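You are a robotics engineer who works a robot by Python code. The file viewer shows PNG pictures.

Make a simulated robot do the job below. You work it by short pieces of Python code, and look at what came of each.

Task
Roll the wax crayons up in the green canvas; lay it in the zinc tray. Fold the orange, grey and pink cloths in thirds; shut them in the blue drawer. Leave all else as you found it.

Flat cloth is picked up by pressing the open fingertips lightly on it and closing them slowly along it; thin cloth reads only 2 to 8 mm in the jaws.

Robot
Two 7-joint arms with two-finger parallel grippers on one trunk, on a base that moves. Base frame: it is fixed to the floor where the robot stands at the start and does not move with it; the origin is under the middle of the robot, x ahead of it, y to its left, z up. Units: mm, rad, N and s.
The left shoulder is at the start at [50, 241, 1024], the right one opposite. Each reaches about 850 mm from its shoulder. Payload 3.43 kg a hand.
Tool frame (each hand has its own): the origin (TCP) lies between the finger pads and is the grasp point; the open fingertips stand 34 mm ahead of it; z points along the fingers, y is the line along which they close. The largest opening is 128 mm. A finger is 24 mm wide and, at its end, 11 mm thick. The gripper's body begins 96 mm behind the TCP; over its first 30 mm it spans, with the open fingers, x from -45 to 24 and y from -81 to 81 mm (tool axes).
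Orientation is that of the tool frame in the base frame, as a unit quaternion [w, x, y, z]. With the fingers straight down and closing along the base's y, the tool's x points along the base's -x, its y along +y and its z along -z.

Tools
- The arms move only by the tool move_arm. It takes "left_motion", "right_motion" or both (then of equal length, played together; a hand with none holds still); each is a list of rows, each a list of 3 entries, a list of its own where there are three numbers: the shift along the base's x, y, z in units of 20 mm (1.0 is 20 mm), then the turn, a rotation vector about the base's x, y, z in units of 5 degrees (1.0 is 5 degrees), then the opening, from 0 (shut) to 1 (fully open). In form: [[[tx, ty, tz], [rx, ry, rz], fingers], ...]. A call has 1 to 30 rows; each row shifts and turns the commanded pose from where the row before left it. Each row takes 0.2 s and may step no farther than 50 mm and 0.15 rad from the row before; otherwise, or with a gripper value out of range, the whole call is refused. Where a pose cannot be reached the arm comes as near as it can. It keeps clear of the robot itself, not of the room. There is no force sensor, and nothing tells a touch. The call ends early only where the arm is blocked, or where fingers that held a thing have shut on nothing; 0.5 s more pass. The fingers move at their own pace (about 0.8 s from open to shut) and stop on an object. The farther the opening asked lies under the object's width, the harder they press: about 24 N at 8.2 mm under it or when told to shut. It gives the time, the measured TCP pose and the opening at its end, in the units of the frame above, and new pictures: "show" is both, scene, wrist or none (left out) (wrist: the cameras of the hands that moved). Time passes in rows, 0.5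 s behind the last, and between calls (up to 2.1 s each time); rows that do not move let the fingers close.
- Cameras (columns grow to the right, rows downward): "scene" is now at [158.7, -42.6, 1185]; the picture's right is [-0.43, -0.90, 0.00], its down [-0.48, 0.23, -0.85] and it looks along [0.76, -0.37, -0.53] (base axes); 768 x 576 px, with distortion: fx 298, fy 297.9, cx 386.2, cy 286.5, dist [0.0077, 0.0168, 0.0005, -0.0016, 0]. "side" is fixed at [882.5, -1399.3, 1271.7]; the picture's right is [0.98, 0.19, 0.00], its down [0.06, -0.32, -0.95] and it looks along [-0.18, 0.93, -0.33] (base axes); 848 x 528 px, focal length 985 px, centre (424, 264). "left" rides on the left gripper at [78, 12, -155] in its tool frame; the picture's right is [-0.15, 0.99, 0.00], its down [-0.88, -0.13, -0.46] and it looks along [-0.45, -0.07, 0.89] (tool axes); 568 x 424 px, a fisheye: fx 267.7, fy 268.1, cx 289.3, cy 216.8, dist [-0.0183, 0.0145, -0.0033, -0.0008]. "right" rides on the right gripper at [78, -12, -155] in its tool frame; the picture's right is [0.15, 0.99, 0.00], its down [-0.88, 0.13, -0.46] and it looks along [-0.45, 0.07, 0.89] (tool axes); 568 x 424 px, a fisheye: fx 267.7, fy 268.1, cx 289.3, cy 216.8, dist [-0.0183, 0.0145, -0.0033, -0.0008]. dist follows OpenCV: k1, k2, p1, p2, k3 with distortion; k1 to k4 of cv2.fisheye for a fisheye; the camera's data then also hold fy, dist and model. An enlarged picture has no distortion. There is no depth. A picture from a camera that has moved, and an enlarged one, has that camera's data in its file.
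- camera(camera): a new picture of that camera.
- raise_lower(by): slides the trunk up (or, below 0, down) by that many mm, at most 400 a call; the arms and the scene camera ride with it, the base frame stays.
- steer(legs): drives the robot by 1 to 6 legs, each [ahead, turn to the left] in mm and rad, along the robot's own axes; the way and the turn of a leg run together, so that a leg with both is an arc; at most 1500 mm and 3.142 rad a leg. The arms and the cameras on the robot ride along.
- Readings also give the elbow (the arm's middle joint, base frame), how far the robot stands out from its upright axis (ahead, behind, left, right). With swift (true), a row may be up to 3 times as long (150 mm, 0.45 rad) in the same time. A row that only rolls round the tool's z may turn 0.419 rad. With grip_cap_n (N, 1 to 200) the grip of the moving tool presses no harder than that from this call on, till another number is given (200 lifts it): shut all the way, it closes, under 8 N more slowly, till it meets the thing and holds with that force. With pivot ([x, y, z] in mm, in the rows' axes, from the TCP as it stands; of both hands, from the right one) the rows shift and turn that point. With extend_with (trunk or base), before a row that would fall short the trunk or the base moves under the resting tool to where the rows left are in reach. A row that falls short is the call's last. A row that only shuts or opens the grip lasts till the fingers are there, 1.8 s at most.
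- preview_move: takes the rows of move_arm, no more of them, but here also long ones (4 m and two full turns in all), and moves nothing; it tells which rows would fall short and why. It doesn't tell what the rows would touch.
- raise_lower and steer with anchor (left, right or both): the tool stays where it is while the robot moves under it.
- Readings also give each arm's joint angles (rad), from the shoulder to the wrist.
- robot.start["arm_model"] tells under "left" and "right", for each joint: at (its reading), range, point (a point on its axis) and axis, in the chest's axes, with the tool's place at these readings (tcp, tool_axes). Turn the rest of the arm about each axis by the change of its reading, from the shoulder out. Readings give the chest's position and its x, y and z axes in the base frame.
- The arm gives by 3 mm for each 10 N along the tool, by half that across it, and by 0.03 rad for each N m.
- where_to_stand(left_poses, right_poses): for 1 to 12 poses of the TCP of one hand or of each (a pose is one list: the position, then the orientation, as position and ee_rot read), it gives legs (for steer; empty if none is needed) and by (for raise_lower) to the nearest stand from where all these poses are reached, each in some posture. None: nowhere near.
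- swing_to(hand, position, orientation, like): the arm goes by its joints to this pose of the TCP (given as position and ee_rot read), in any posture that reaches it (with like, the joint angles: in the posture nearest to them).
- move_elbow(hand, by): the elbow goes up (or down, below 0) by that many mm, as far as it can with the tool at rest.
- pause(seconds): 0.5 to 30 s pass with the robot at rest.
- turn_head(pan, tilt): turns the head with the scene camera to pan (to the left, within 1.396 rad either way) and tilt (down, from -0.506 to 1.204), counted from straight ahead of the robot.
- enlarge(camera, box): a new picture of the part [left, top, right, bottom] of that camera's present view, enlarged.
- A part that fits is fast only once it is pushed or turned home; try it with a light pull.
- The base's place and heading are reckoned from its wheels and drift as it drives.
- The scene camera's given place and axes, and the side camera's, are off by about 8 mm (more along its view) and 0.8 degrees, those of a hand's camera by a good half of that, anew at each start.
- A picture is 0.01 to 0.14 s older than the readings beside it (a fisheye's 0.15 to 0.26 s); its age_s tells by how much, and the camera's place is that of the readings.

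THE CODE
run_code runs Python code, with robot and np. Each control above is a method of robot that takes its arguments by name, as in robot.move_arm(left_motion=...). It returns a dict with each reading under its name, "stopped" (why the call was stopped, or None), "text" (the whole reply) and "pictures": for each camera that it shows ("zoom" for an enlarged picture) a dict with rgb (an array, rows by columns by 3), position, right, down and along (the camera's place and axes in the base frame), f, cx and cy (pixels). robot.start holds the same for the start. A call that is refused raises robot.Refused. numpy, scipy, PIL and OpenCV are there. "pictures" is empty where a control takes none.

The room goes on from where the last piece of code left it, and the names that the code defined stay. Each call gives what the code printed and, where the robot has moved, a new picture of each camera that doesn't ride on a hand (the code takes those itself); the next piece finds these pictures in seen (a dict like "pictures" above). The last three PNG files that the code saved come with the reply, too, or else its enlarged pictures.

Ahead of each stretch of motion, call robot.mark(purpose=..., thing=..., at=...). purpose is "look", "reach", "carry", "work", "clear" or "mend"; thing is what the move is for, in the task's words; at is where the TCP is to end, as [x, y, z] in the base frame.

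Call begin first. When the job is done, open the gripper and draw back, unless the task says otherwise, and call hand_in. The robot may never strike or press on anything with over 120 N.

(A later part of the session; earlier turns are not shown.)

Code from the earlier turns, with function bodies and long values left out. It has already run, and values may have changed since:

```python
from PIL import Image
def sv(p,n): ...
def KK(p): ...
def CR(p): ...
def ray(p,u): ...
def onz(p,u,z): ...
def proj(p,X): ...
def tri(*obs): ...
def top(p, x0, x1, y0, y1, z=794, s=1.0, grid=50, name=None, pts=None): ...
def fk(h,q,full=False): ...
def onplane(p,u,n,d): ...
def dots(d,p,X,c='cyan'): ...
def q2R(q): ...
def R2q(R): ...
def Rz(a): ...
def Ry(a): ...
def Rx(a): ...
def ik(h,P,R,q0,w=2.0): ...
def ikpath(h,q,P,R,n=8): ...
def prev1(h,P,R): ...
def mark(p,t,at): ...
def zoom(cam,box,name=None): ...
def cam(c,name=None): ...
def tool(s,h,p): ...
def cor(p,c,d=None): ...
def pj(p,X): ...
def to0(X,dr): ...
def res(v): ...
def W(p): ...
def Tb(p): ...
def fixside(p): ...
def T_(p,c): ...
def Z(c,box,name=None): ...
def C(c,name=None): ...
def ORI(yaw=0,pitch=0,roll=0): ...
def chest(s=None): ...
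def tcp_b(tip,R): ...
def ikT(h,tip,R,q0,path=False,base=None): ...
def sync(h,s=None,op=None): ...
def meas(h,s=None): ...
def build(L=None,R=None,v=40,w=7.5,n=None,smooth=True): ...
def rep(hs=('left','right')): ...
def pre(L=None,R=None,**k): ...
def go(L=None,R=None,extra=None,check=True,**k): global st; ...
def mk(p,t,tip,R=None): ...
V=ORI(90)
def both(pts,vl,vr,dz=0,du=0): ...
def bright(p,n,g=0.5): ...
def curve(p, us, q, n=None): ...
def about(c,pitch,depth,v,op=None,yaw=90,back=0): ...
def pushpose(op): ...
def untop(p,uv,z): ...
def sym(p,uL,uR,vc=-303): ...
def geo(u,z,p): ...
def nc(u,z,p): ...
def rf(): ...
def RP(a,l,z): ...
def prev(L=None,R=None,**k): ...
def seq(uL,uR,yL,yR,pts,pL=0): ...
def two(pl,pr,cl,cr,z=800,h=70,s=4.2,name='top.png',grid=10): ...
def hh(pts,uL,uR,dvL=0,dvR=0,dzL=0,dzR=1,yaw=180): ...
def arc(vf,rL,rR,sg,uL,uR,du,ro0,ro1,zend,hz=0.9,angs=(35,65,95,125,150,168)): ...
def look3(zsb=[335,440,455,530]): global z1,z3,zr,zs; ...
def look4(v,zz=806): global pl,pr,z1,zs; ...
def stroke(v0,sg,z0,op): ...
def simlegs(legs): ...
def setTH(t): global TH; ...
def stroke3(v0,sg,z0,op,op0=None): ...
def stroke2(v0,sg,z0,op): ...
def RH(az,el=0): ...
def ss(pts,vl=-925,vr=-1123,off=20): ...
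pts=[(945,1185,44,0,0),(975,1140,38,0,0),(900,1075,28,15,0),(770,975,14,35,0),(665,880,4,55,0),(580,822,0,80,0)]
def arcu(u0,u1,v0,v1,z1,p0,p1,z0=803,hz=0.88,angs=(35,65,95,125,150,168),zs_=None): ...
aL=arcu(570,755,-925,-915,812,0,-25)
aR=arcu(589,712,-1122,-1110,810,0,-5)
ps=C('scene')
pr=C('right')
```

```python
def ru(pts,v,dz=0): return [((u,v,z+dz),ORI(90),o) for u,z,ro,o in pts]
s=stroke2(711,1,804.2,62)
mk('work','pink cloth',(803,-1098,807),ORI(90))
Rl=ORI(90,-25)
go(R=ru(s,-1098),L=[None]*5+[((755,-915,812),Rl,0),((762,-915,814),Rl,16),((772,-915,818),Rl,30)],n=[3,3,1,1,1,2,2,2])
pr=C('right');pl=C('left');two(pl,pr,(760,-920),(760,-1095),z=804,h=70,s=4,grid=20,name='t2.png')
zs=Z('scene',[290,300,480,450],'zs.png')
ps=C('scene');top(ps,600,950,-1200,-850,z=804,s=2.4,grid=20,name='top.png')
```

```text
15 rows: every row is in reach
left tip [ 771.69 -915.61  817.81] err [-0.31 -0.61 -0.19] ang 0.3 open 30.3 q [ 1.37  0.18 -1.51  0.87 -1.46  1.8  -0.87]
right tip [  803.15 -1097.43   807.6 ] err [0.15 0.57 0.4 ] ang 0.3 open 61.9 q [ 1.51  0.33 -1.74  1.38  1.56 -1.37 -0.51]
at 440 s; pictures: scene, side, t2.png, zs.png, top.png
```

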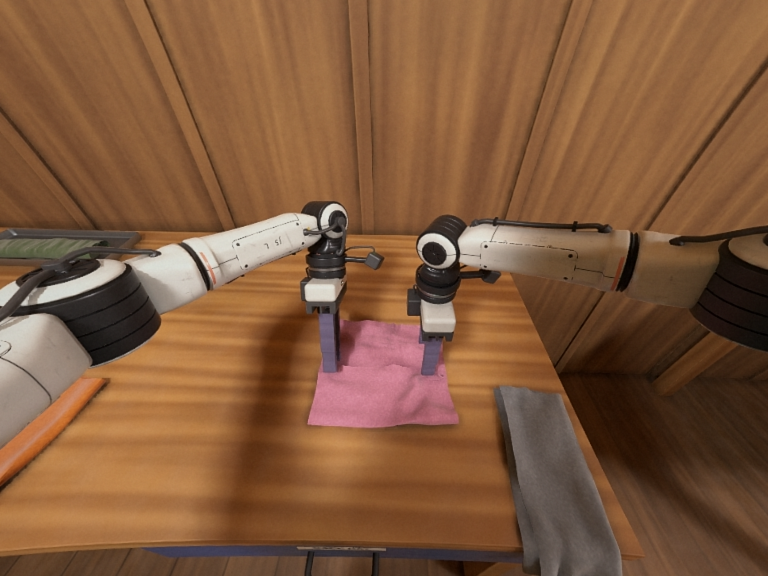

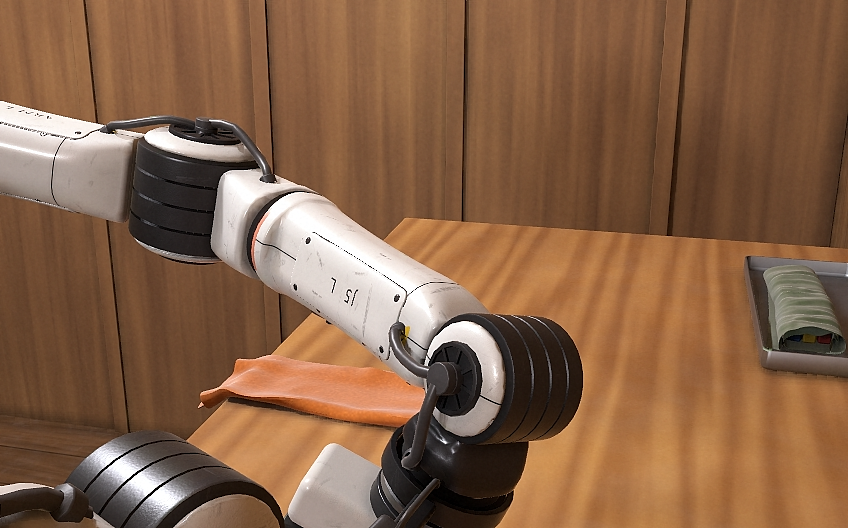

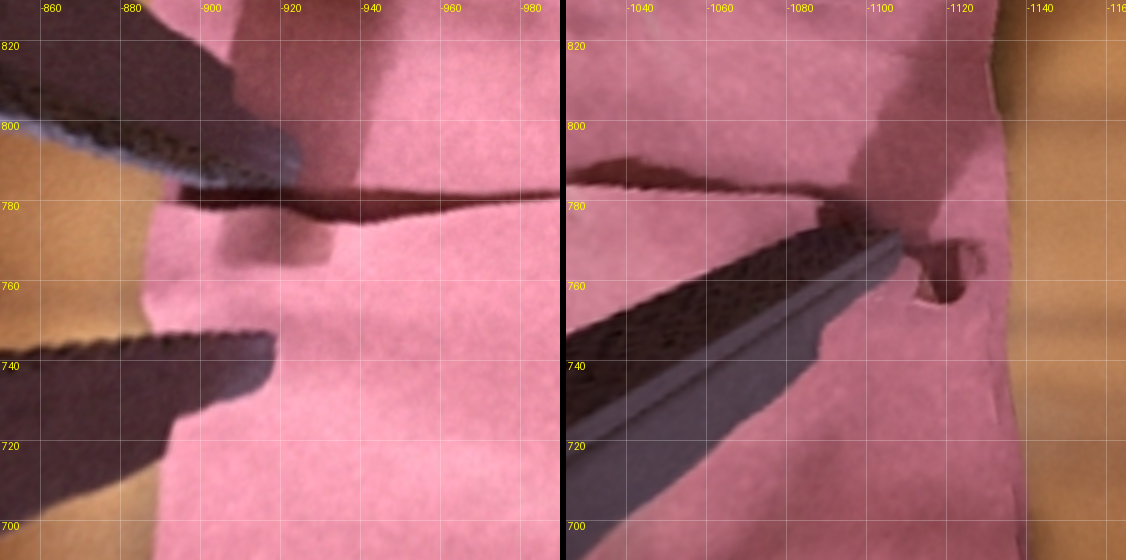

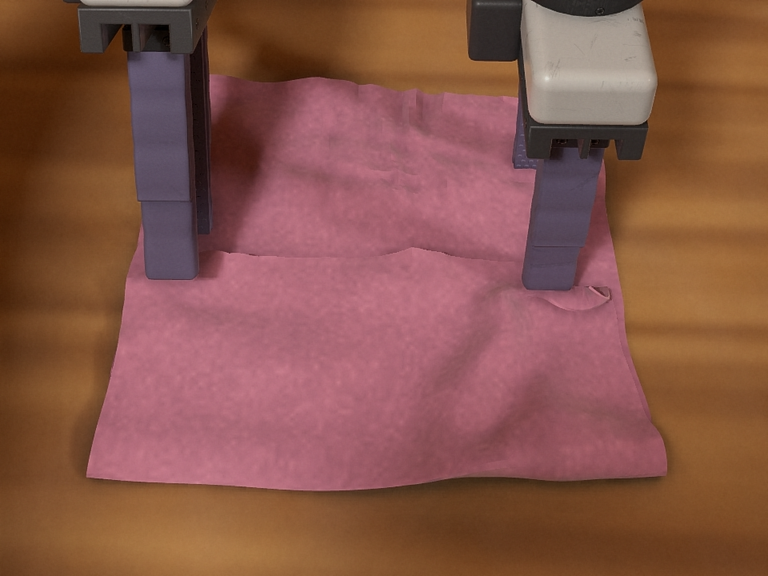

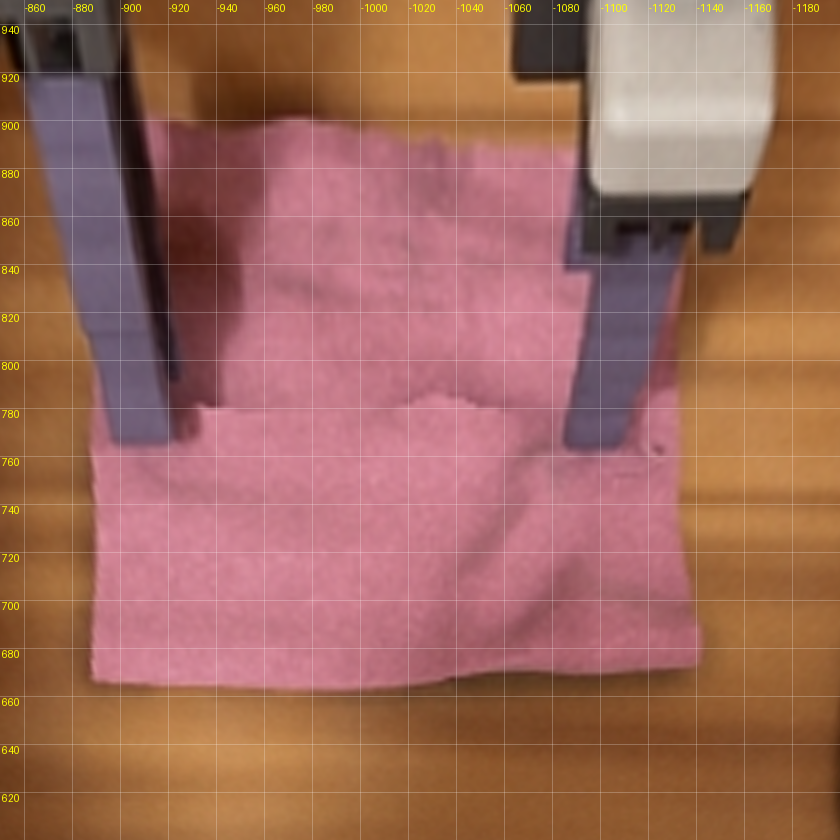

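```python
mk('reach','pink cloth',(872,-922,810),V)
go(L=[((780,-916,832),ORI(90,-20),34),((845,-920,832),ORI(90,-5),48),((872,-922,811),V,48)],R=[((806,-1099,822),V,58),((845,-1104,826),V,48),((860,-1106,812),V,48)],n=[2,3,2])
pr=C('right');pl=C('left');two(pl,pr,(870,-922),(860,-1106),z=802,h=60,s=4.6,grid=10,name='t2.png')
ps=C('scene');top(ps,600,950,-1200,-850,z=804,s=2.4,grid=20,name='top.png')
```

```text
7 rows: every row is in reach
left tip [ 872.53 -922.75  811.9 ] err [ 0.53 -0.75  0.9 ] ang 0.3 open 48.3 q [ 1.42  0.22 -1.54  0.98 -1.69  1.49 -0.81]
right tip [  859.34 -1105.93   812.1 ] err [-0.66  0.07  0.1 ] ang 0.3 open 47.6 q [ 1.49  0.23 -1.7   1.06  1.58 -1.41 -0.73]
at 442 s; pictures: scene, side, t2.png, top.png
```

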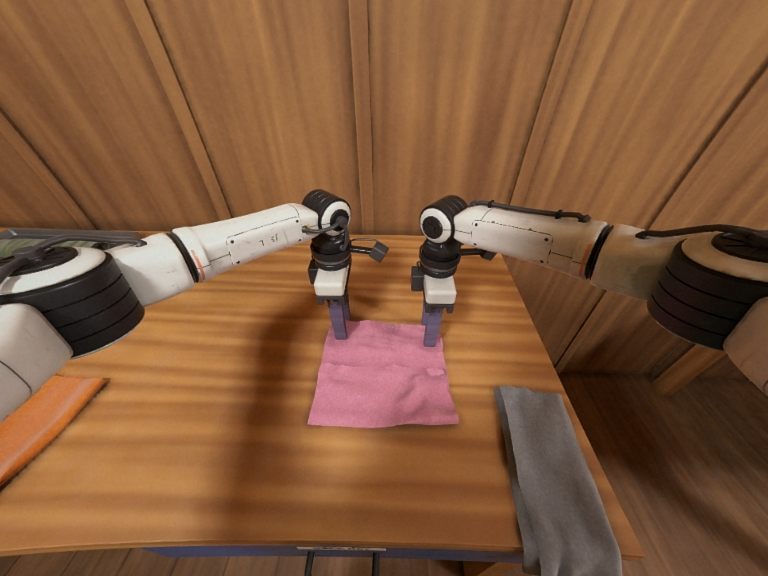

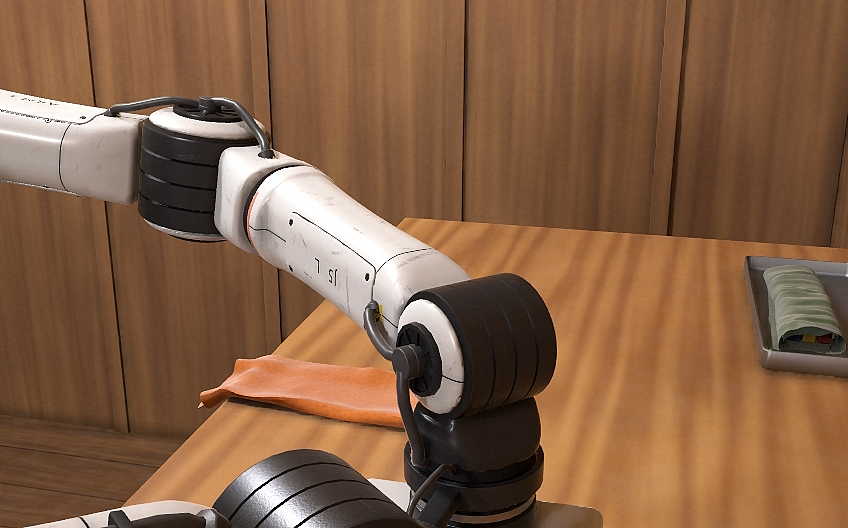

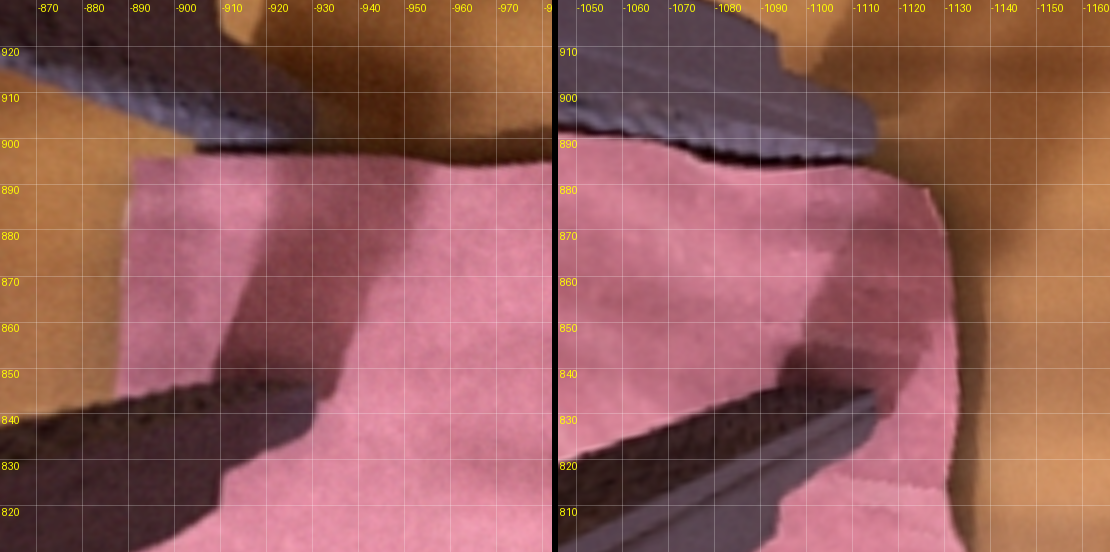

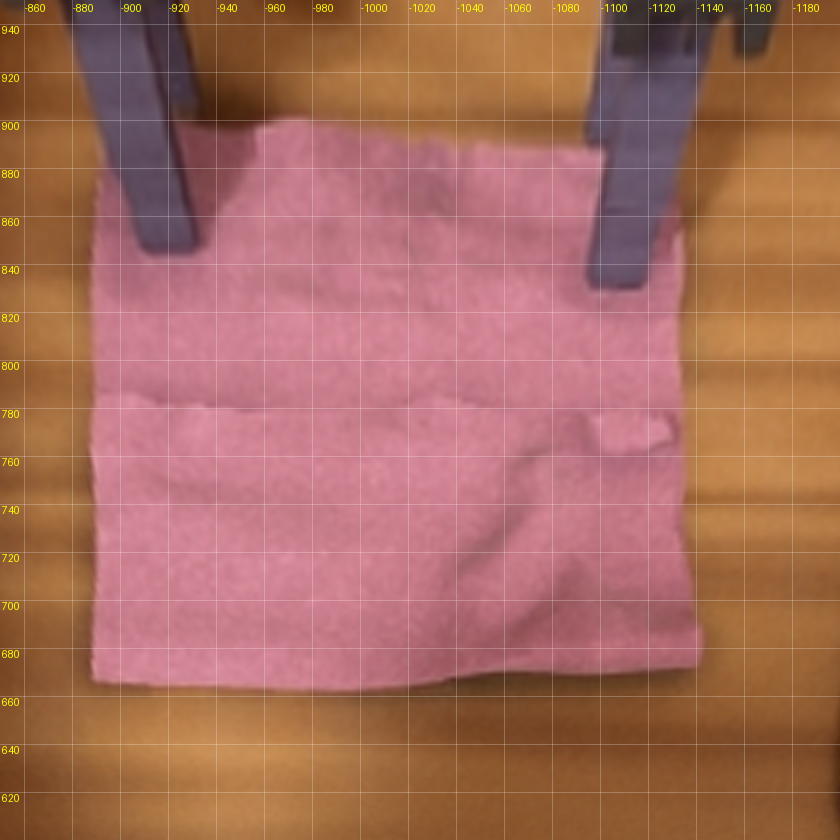

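```python
mk('work','pink cloth',(868,-921,799),V)
go(L=[((868,-921,803),V,48),((868,-921,798.8),V,48),None,((868,-921,798.8),V,0),None],R=[((856,-1103,804.5),V,48),((856,-1103,800.3),V,48),None,((856,-1103,800.3),V,0),None],n=[2,1,1,8,1])
zl=Z('left',[205,105,375,235]);zr=Z('right',[205,105,375,235])
im=Image.new('RGB',(1140,568));im.paste(Image.fromarray(zl['rgb']),(0,0));im.paste(Image.fromarray(zr['rgb']),(572,0));im.save('t2.png')
zs=Z('scene',[300,300,470,440],'zs.png')
ps=C('scene');top(ps,600,950,-1200,-850,z=804,s=2.4,grid=20,name='top.png')
```

```text
13 rows: every row is in reach
left tip [ 867.9  -921.91  800.7 ] err [-0.1  -0.91  1.9 ] ang 0.2 open 2.6 q [ 1.4   0.24 -1.55  1.01 -1.7   1.47 -0.79]
right tip [  856.1  -1102.54   802.4 ] err [0.1  0.46 2.1 ] ang 0.1 open 2.6 q [ 1.5   0.23 -1.74  1.08  1.6  -1.37 -0.71]
at 447 s; pictures: scene, side, t2.png, zs.png, top.png
```

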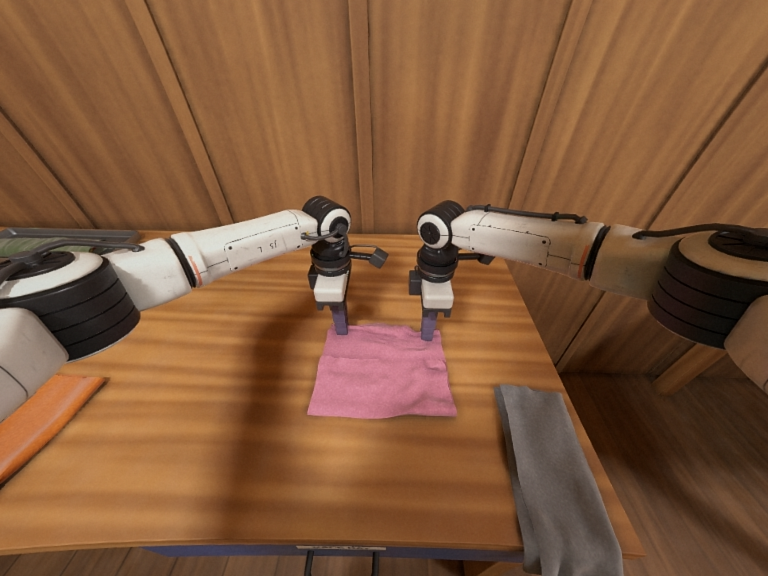

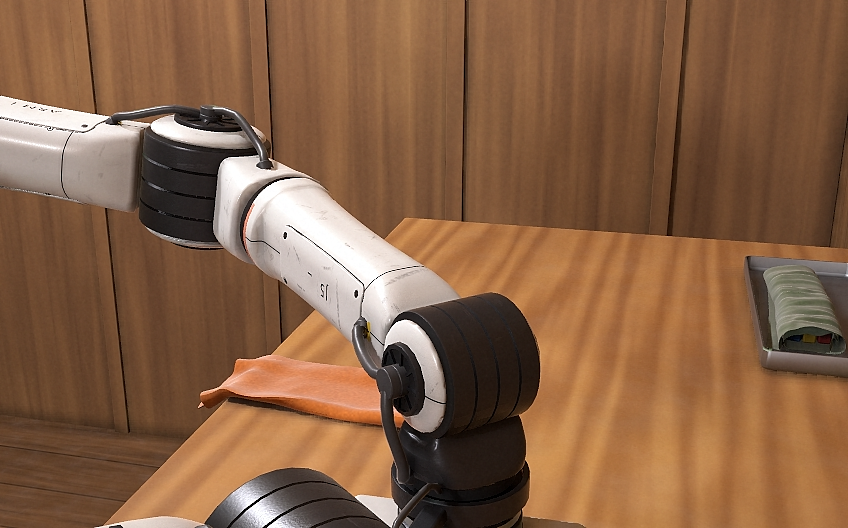

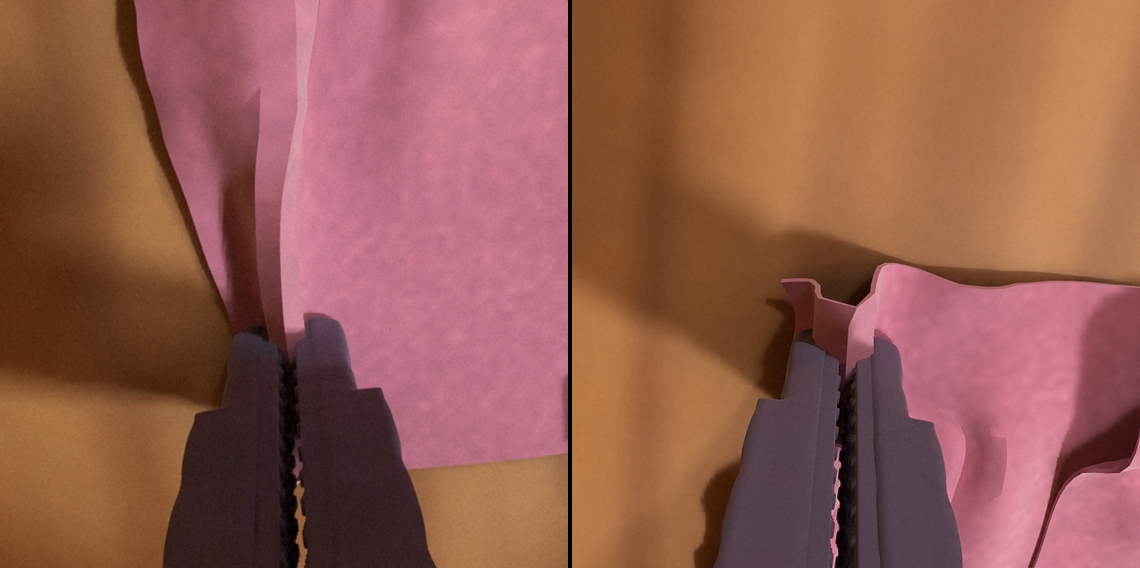

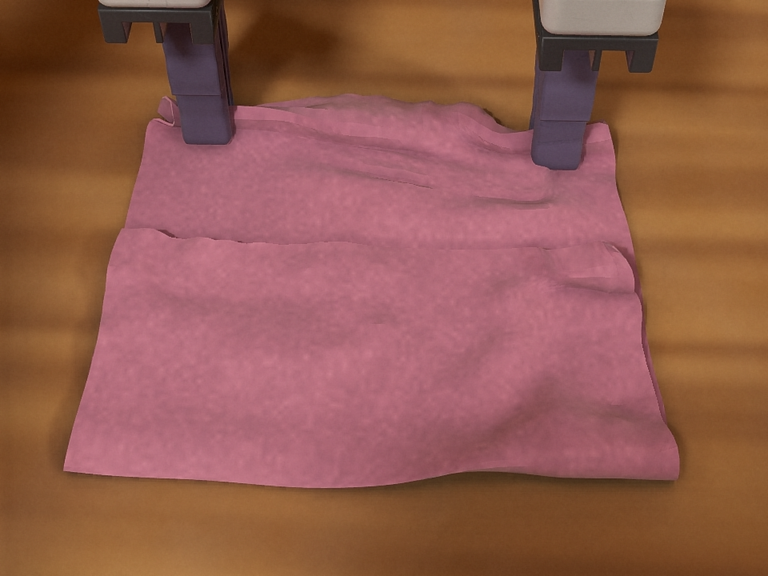

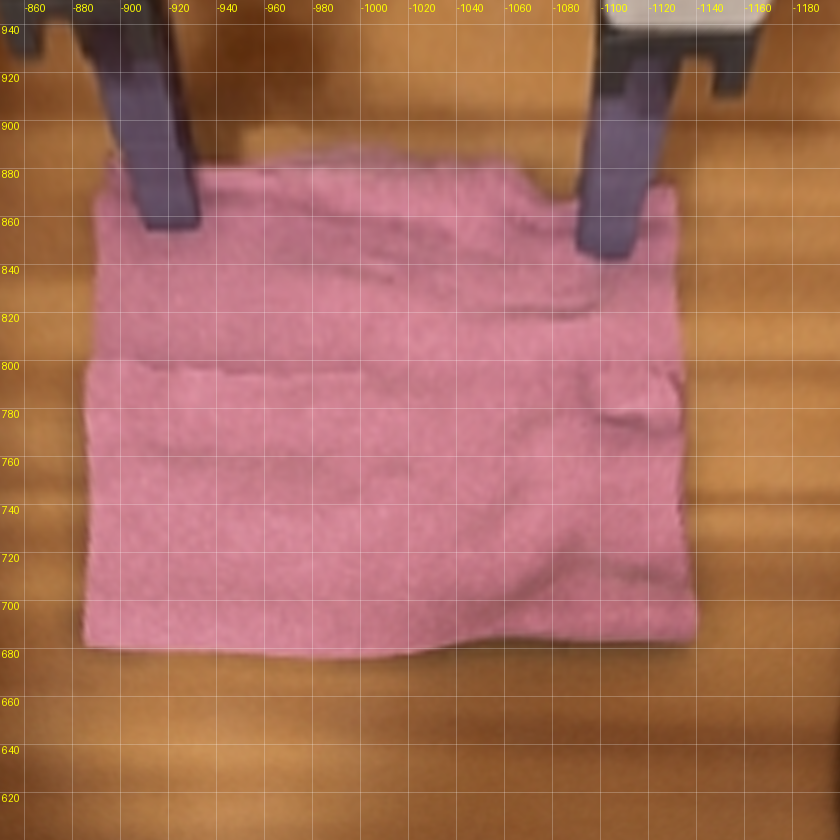

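```python
aL=arcu(868,748,-921,-919,810,0,8);aR=arcu(856,753,-1103,-1102,811.5,0,8,z0=804.5)
mk('work','pink cloth',aL[-1][0],aL[-1][1])
go(L=aL,R=aR,n=[2]*7)
go(L=[((746,-919,814),ORI(90,3),30),((745,-919,814),V,60)],R=[((751,-1102,815.5),ORI(90,3),30),((750,-1102,815.5),V,60)],n=[2,2])
pr=C('right');pl=C('left');two(pl,pr,(745,-935),(745,-1085),z=807,h=70,s=4,grid=20,name='t2.png')
zs=Z('scene',[290,330,480,450],'zs.png')
zl=Z('left',[205,105,375,235]);zr=Z('right',[205,105,375,235])
im=Image.new('RGB',(1140,568));im.paste(Image.fromarray(zl['rgb']),(0,0));im.paste(Image.fromarray(zr['rgb']),(572,0));im.save('t3.png')
```

```text
14 rows: every row is in reach
left tip [ 748.69 -918.9   812.53] err [0.69 0.1  2.53] ang 0.3 open 2.6 q [ 1.4   0.54 -1.59  1.83 -1.88  1.46 -0.26]
right tip [  753.03 -1101.36   812.14] err [0.03 0.64 0.64] ang 0.1 open 2.6 q [ 1.57  0.46 -1.81  1.79  1.38 -1.31 -0.19]
4 rows: every row is in reach
left tip [ 745.06 -919.24  814.  ] err [ 0.06 -0.24  0.  ] ang 0.4 open 60.4 q [ 1.4   0.5  -1.56  1.7  -1.73  1.51 -0.38]
right tip [  749.85 -1101.53   815.8 ] err [-0.15  0.47  0.3 ] ang 0.2 open 59.8 q [ 1.56  0.43 -1.77  1.65  1.54 -1.37 -0.34]
at 452 s; pictures: scene, side, t2.png, zs.png, t3.png
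```

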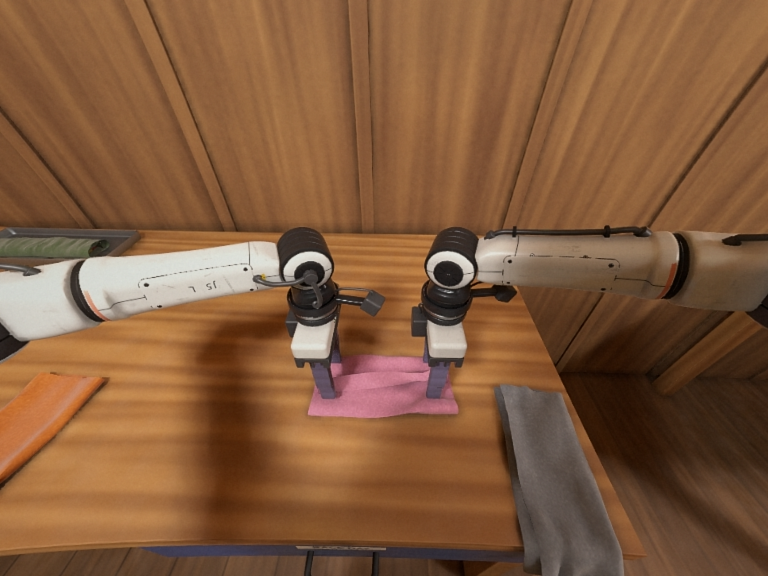

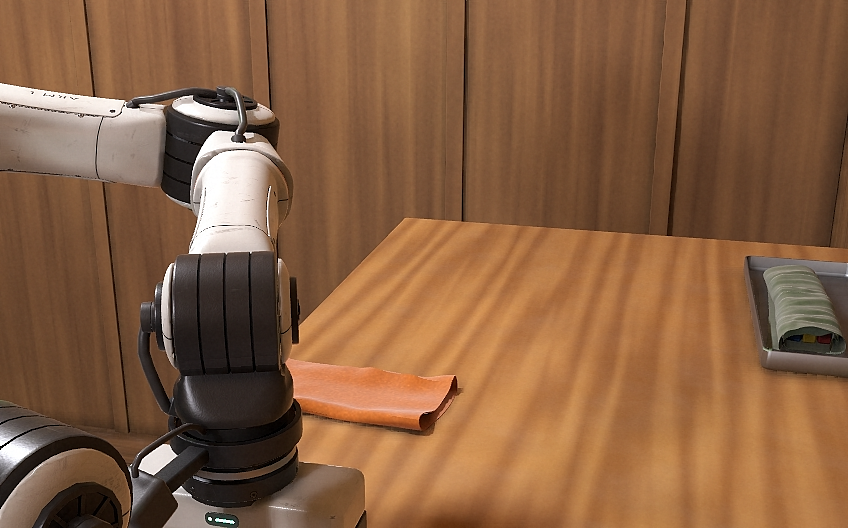

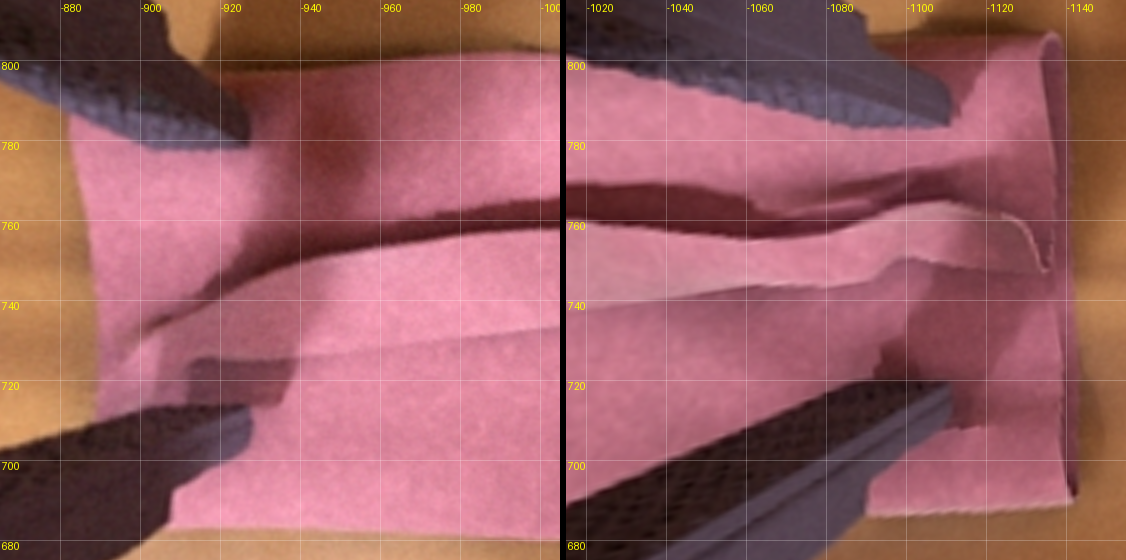

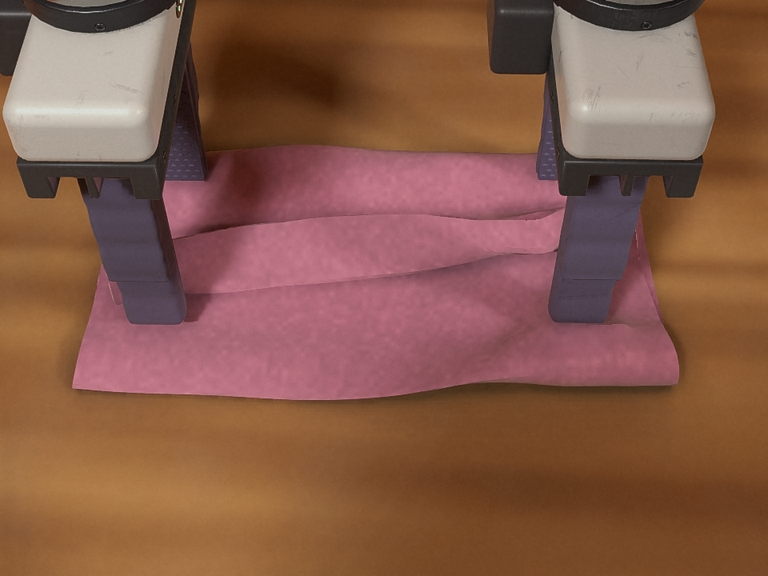

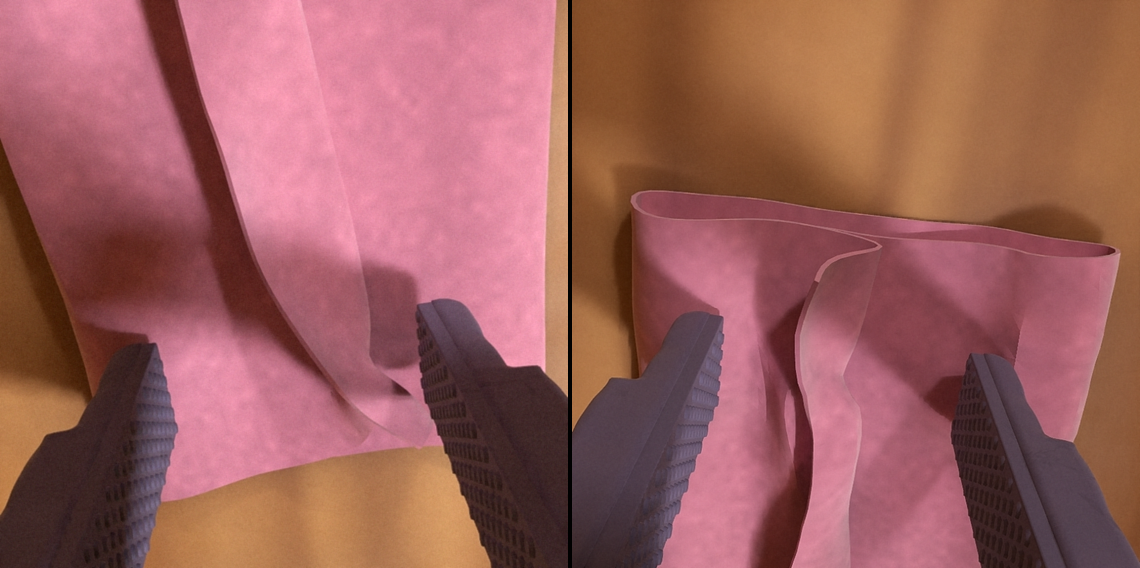

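```python
sL=stroke2(751,-1,806,104);sR=stroke2(768,-1,808,104)
mk('work','pink cloth',(638,-937,809),V)
go(L=[((718,-934,815),V,104)]+ru(sL,-937),R=[((728,-1090,816),V,104)]+ru(sR,-1088),n=[3,2,3,1,1,1,2,2,2])
pr=C('right');pl=C('left');two(pl,pr,(735,-935),(735,-1085),z=807,h=75,s=3.8,grid=20,name='t2.png')
zs=Z('scene',[290,330,480,450],'zs.png')
```

```text
17 rows: every row is in reach
left tip [ 638.08 -937.42  809.  ] err [ 0.08 -0.42  0.  ] ang 0.3 open 104.4 q [ 1.35  0.54 -1.6   2.08 -1.81  1.54 -0.03]
right tip [  654.54 -1088.02   811.3 ] err [-0.46 -0.02  0.3 ] ang 0.2 open 104.4 q [ 1.56  0.45 -1.8   2.    1.46 -1.36 -0.01]
at 455 s; pictures: scene, side, t2.png, zs.png
```

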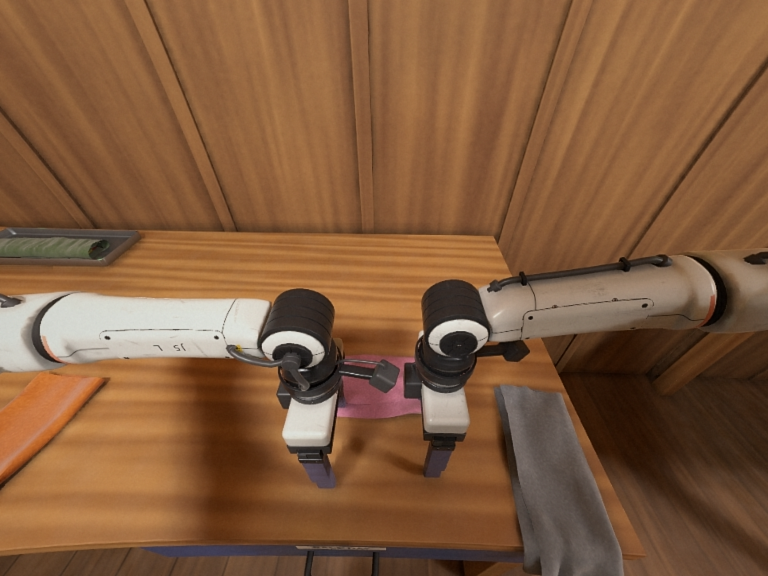

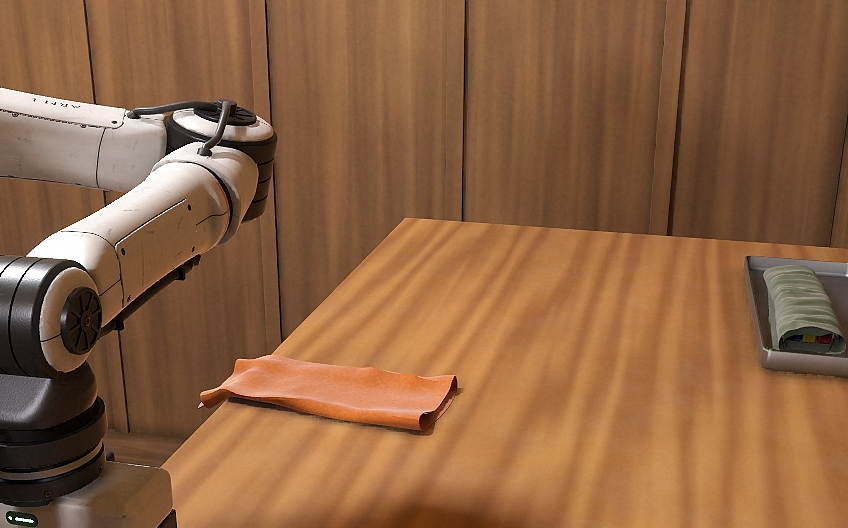

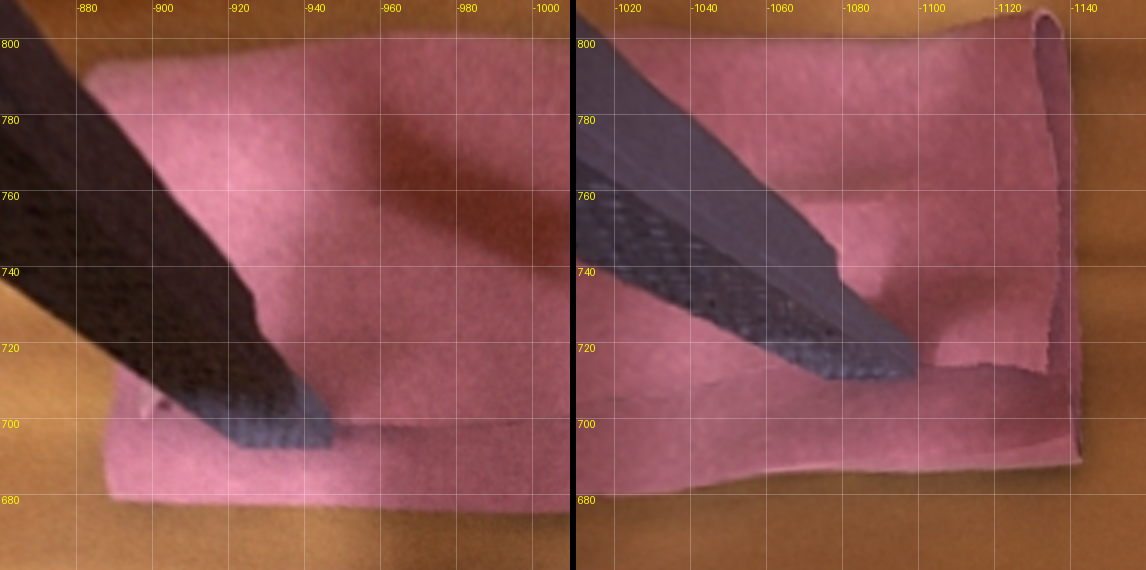

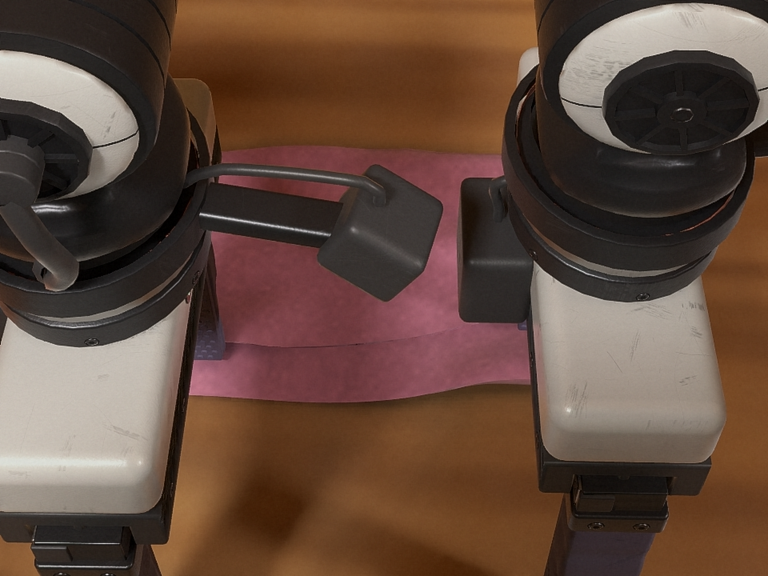

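```python
mk('work','pink cloth',(739,-943,802),V)
go(L=[((636,-936,830),V,100),((718,-941,834),V,74),((739,-943,816),V,72),((739,-943,802.3),V,72)],
   R=[((652,-1100,832),V,100),((725,-1116,835),V,74),((746,-1118,817),V,72),((746,-1118,803.8),V,72)],n=[2,3,2,2])
pr=C('right');pl=C('left');two(pl,pr,(740,-940),(745,-1100),z=805,h=75,s=3.8,grid=20,name='t2.png')
zs=Z('scene',[290,330,480,450],'zs.png')
```

```text
9 rows: every row is in reach
left tip [ 739.67 -943.    802.6 ] err [0.67 0.   0.3 ] ang 0.4 open 71.2 q [ 1.38  0.44 -1.58  1.67 -1.75  1.5  -0.34]
right tip [  746.12 -1117.15   805.3 ] err [0.12 0.85 1.5 ] ang 0.3 open 71.2 q [ 1.55  0.47 -1.79  1.68  1.52 -1.35 -0.34]
at 458 s; pictures: scene, side, t2.png, zs.png
```

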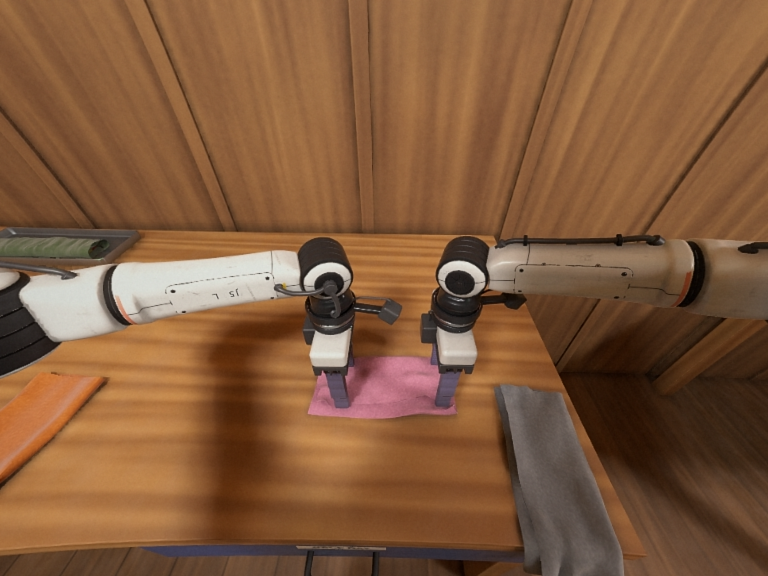

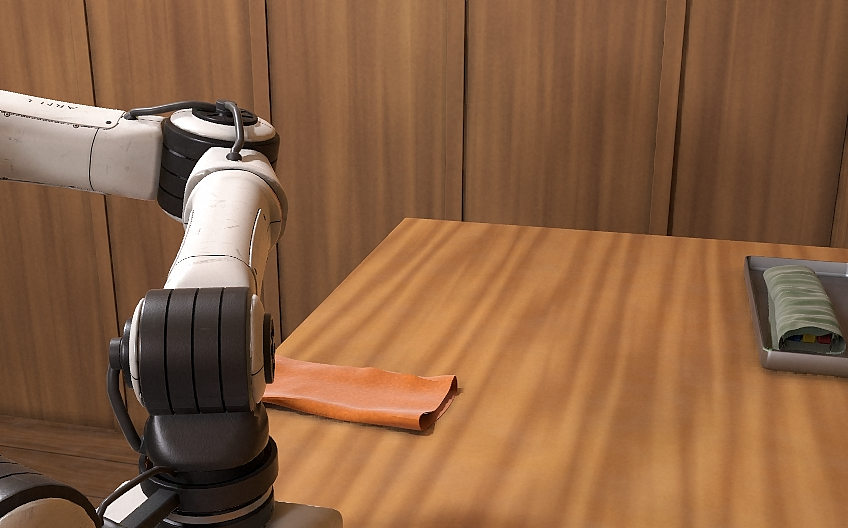

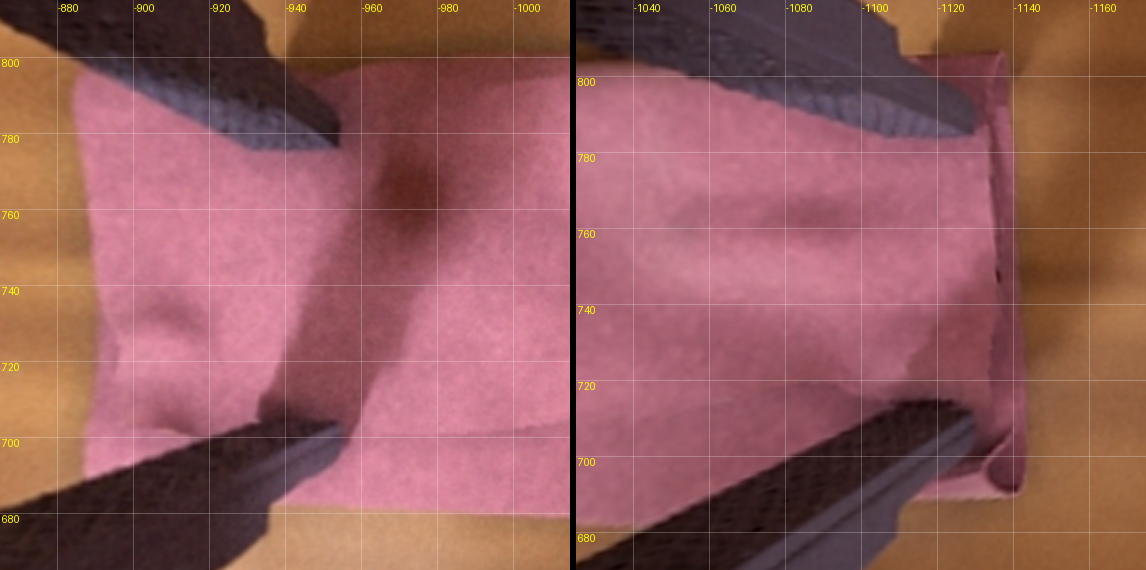

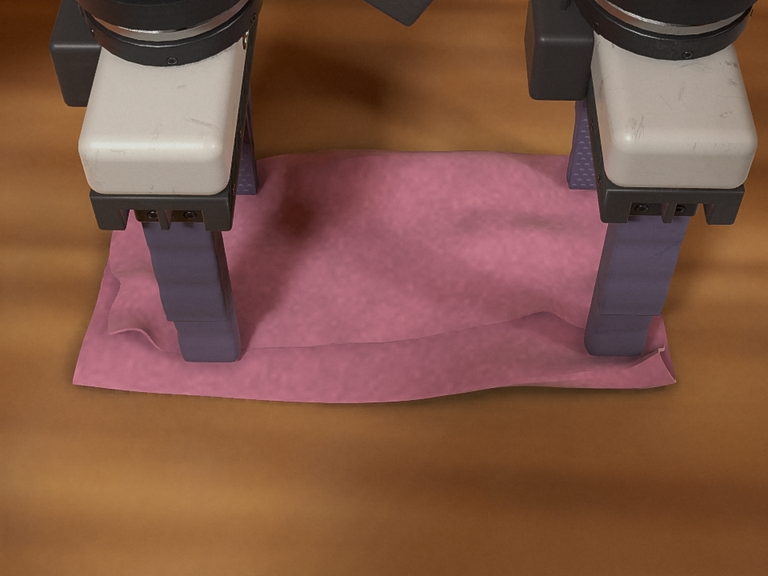

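```python
M0=np.array([742.5,-1030.5,0]);M1=np.array([628.5,-1098,0]);dl=np.array([-3.5,87.5,0])
L=[((739,-943,801.3),V,72)];R=[((746,-1118,804),V,72)]
for i in range(1,15):
    f=i/14;fa=f;fv=f**1.7
    M=M0+(M1-M0)*[f,fv,0];Q=Rz(87.7*fa)
    L.append((M+Q@dl+[0,0,801.3],Q@V,72));R.append((M-Q@dl+[0,0,804],Q@V,72))
mk('work','pink cloth',L[-1][0],L[-1][1])
go(L=L,R=R,n=[1]*15,smooth=False)
pr=C('right','right.png');pl=C('left','left.png')
```

```text
15 rows: every row is in reach
left tip [  541.43 -1097.56   802.6 ] err [0.5  0.42 1.3 ] ang 0.2 open 71.2 q [ 1.17 -0.04 -1.56  1.92 -1.94  1.73  1.88]
right tip [  716.55 -1098.1    804.8 ] err [ 0.48 -0.09  0.8 ] ang 0.4 open 71.2 q [ 1.57  0.44 -1.82  1.78  1.51 -1.32 -1.75]
at 462 s; pictures: scene, side, right.png, left.png
```

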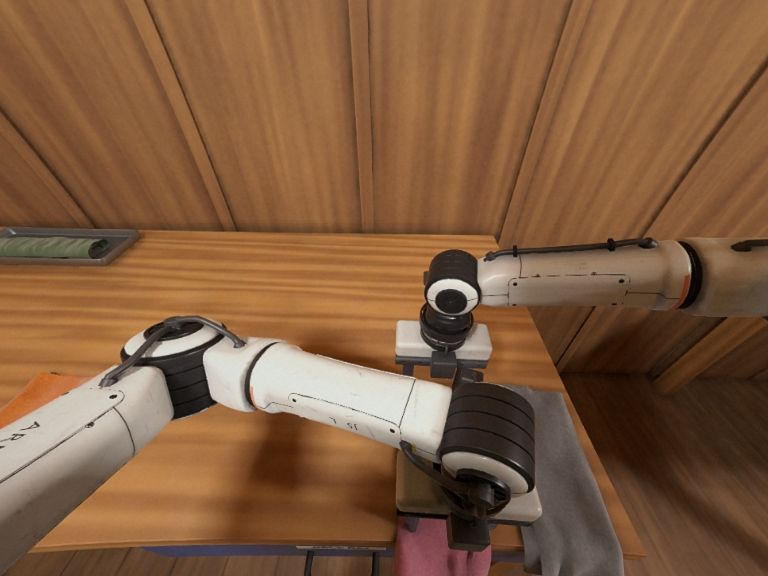

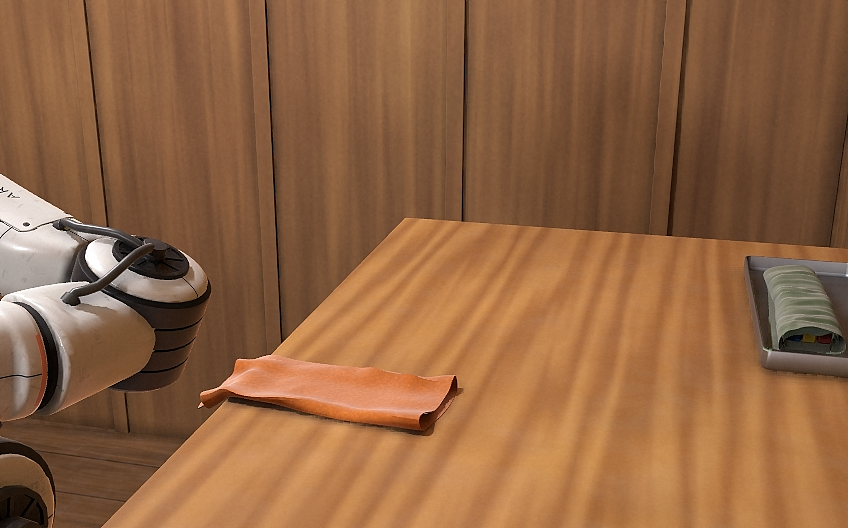

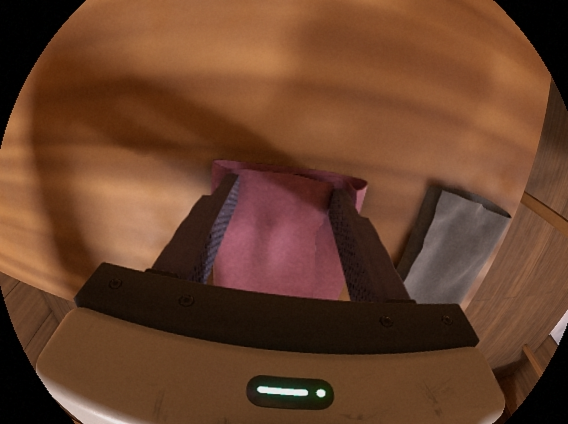

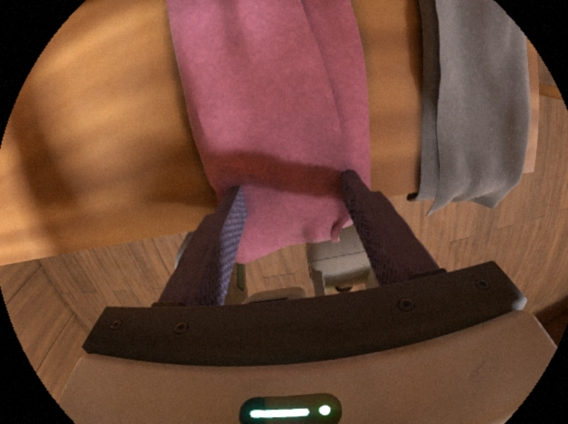

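```python
mk('clear','pink cloth',(640,-880,895),ORI(120))
go(L=[((541,-1098,828),None,72),((570,-1000,880),ORI(155),55),((640,-880,895),ORI(120),36)],R=[((716,-1098,830),None,72),((700,-1190,882),ORI(155),60),((640,-1290,895),ORI(120),50)],n=[2,4,5])
mk('reach','blue drawer',(298,-883,895),ORI(120))
st=robot.steer(legs=[[-342,0]]); print(st['stopped'],rf(),st['t'])
sync('left',op=36);sync('right',op=50);rep()
ps=C('scene');q=pj(ps,(500,-980,680));print(q)
zs=Z('scene',[int(q[0]-64),int(q[1]-58),int(q[0]+64),int(q[1]+38)],'zs.png')
top(ps,420,800,-1400,-300,z=800,s=1.1,name='top.png')
```

```text
11 rows: every row is in reach
left tip [ 640.21 -879.78  894.9 ] err [ 0.21  0.22 -0.1 ] ang 0.2 open 36.2 q [ 1.44  0.73 -1.39  2.19 -1.6   1.71  0.39]
right tip [  639.52 -1289.79   895.4 ] err [-0.48  0.21  0.4 ] ang 0.2 open 49.3 q [ 1.8   1.18 -1.78  2.26  1.64 -1.52 -1.02]
None (array([  -58.46, -1027.03,  1153.  ]), np.float64(0.26262216005940175)) 466.6
left tip [ 291.01 -884.01  895.4 ] err [0. 0. 0.] ang 0.0 open 36.2 q [ 1.44  0.73 -1.39  2.19 -1.6   1.71  0.39]
right tip [  289.43 -1293.78   895.9 ] err [0. 0. 0.] ang 0.0 open 49.3 q [ 1.8   1.18 -1.78  2.26  1.64 -1.52 -1.02]
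[368.63 369.92]
at 467 s; pictures: scene, side, zs.png, top.png
```

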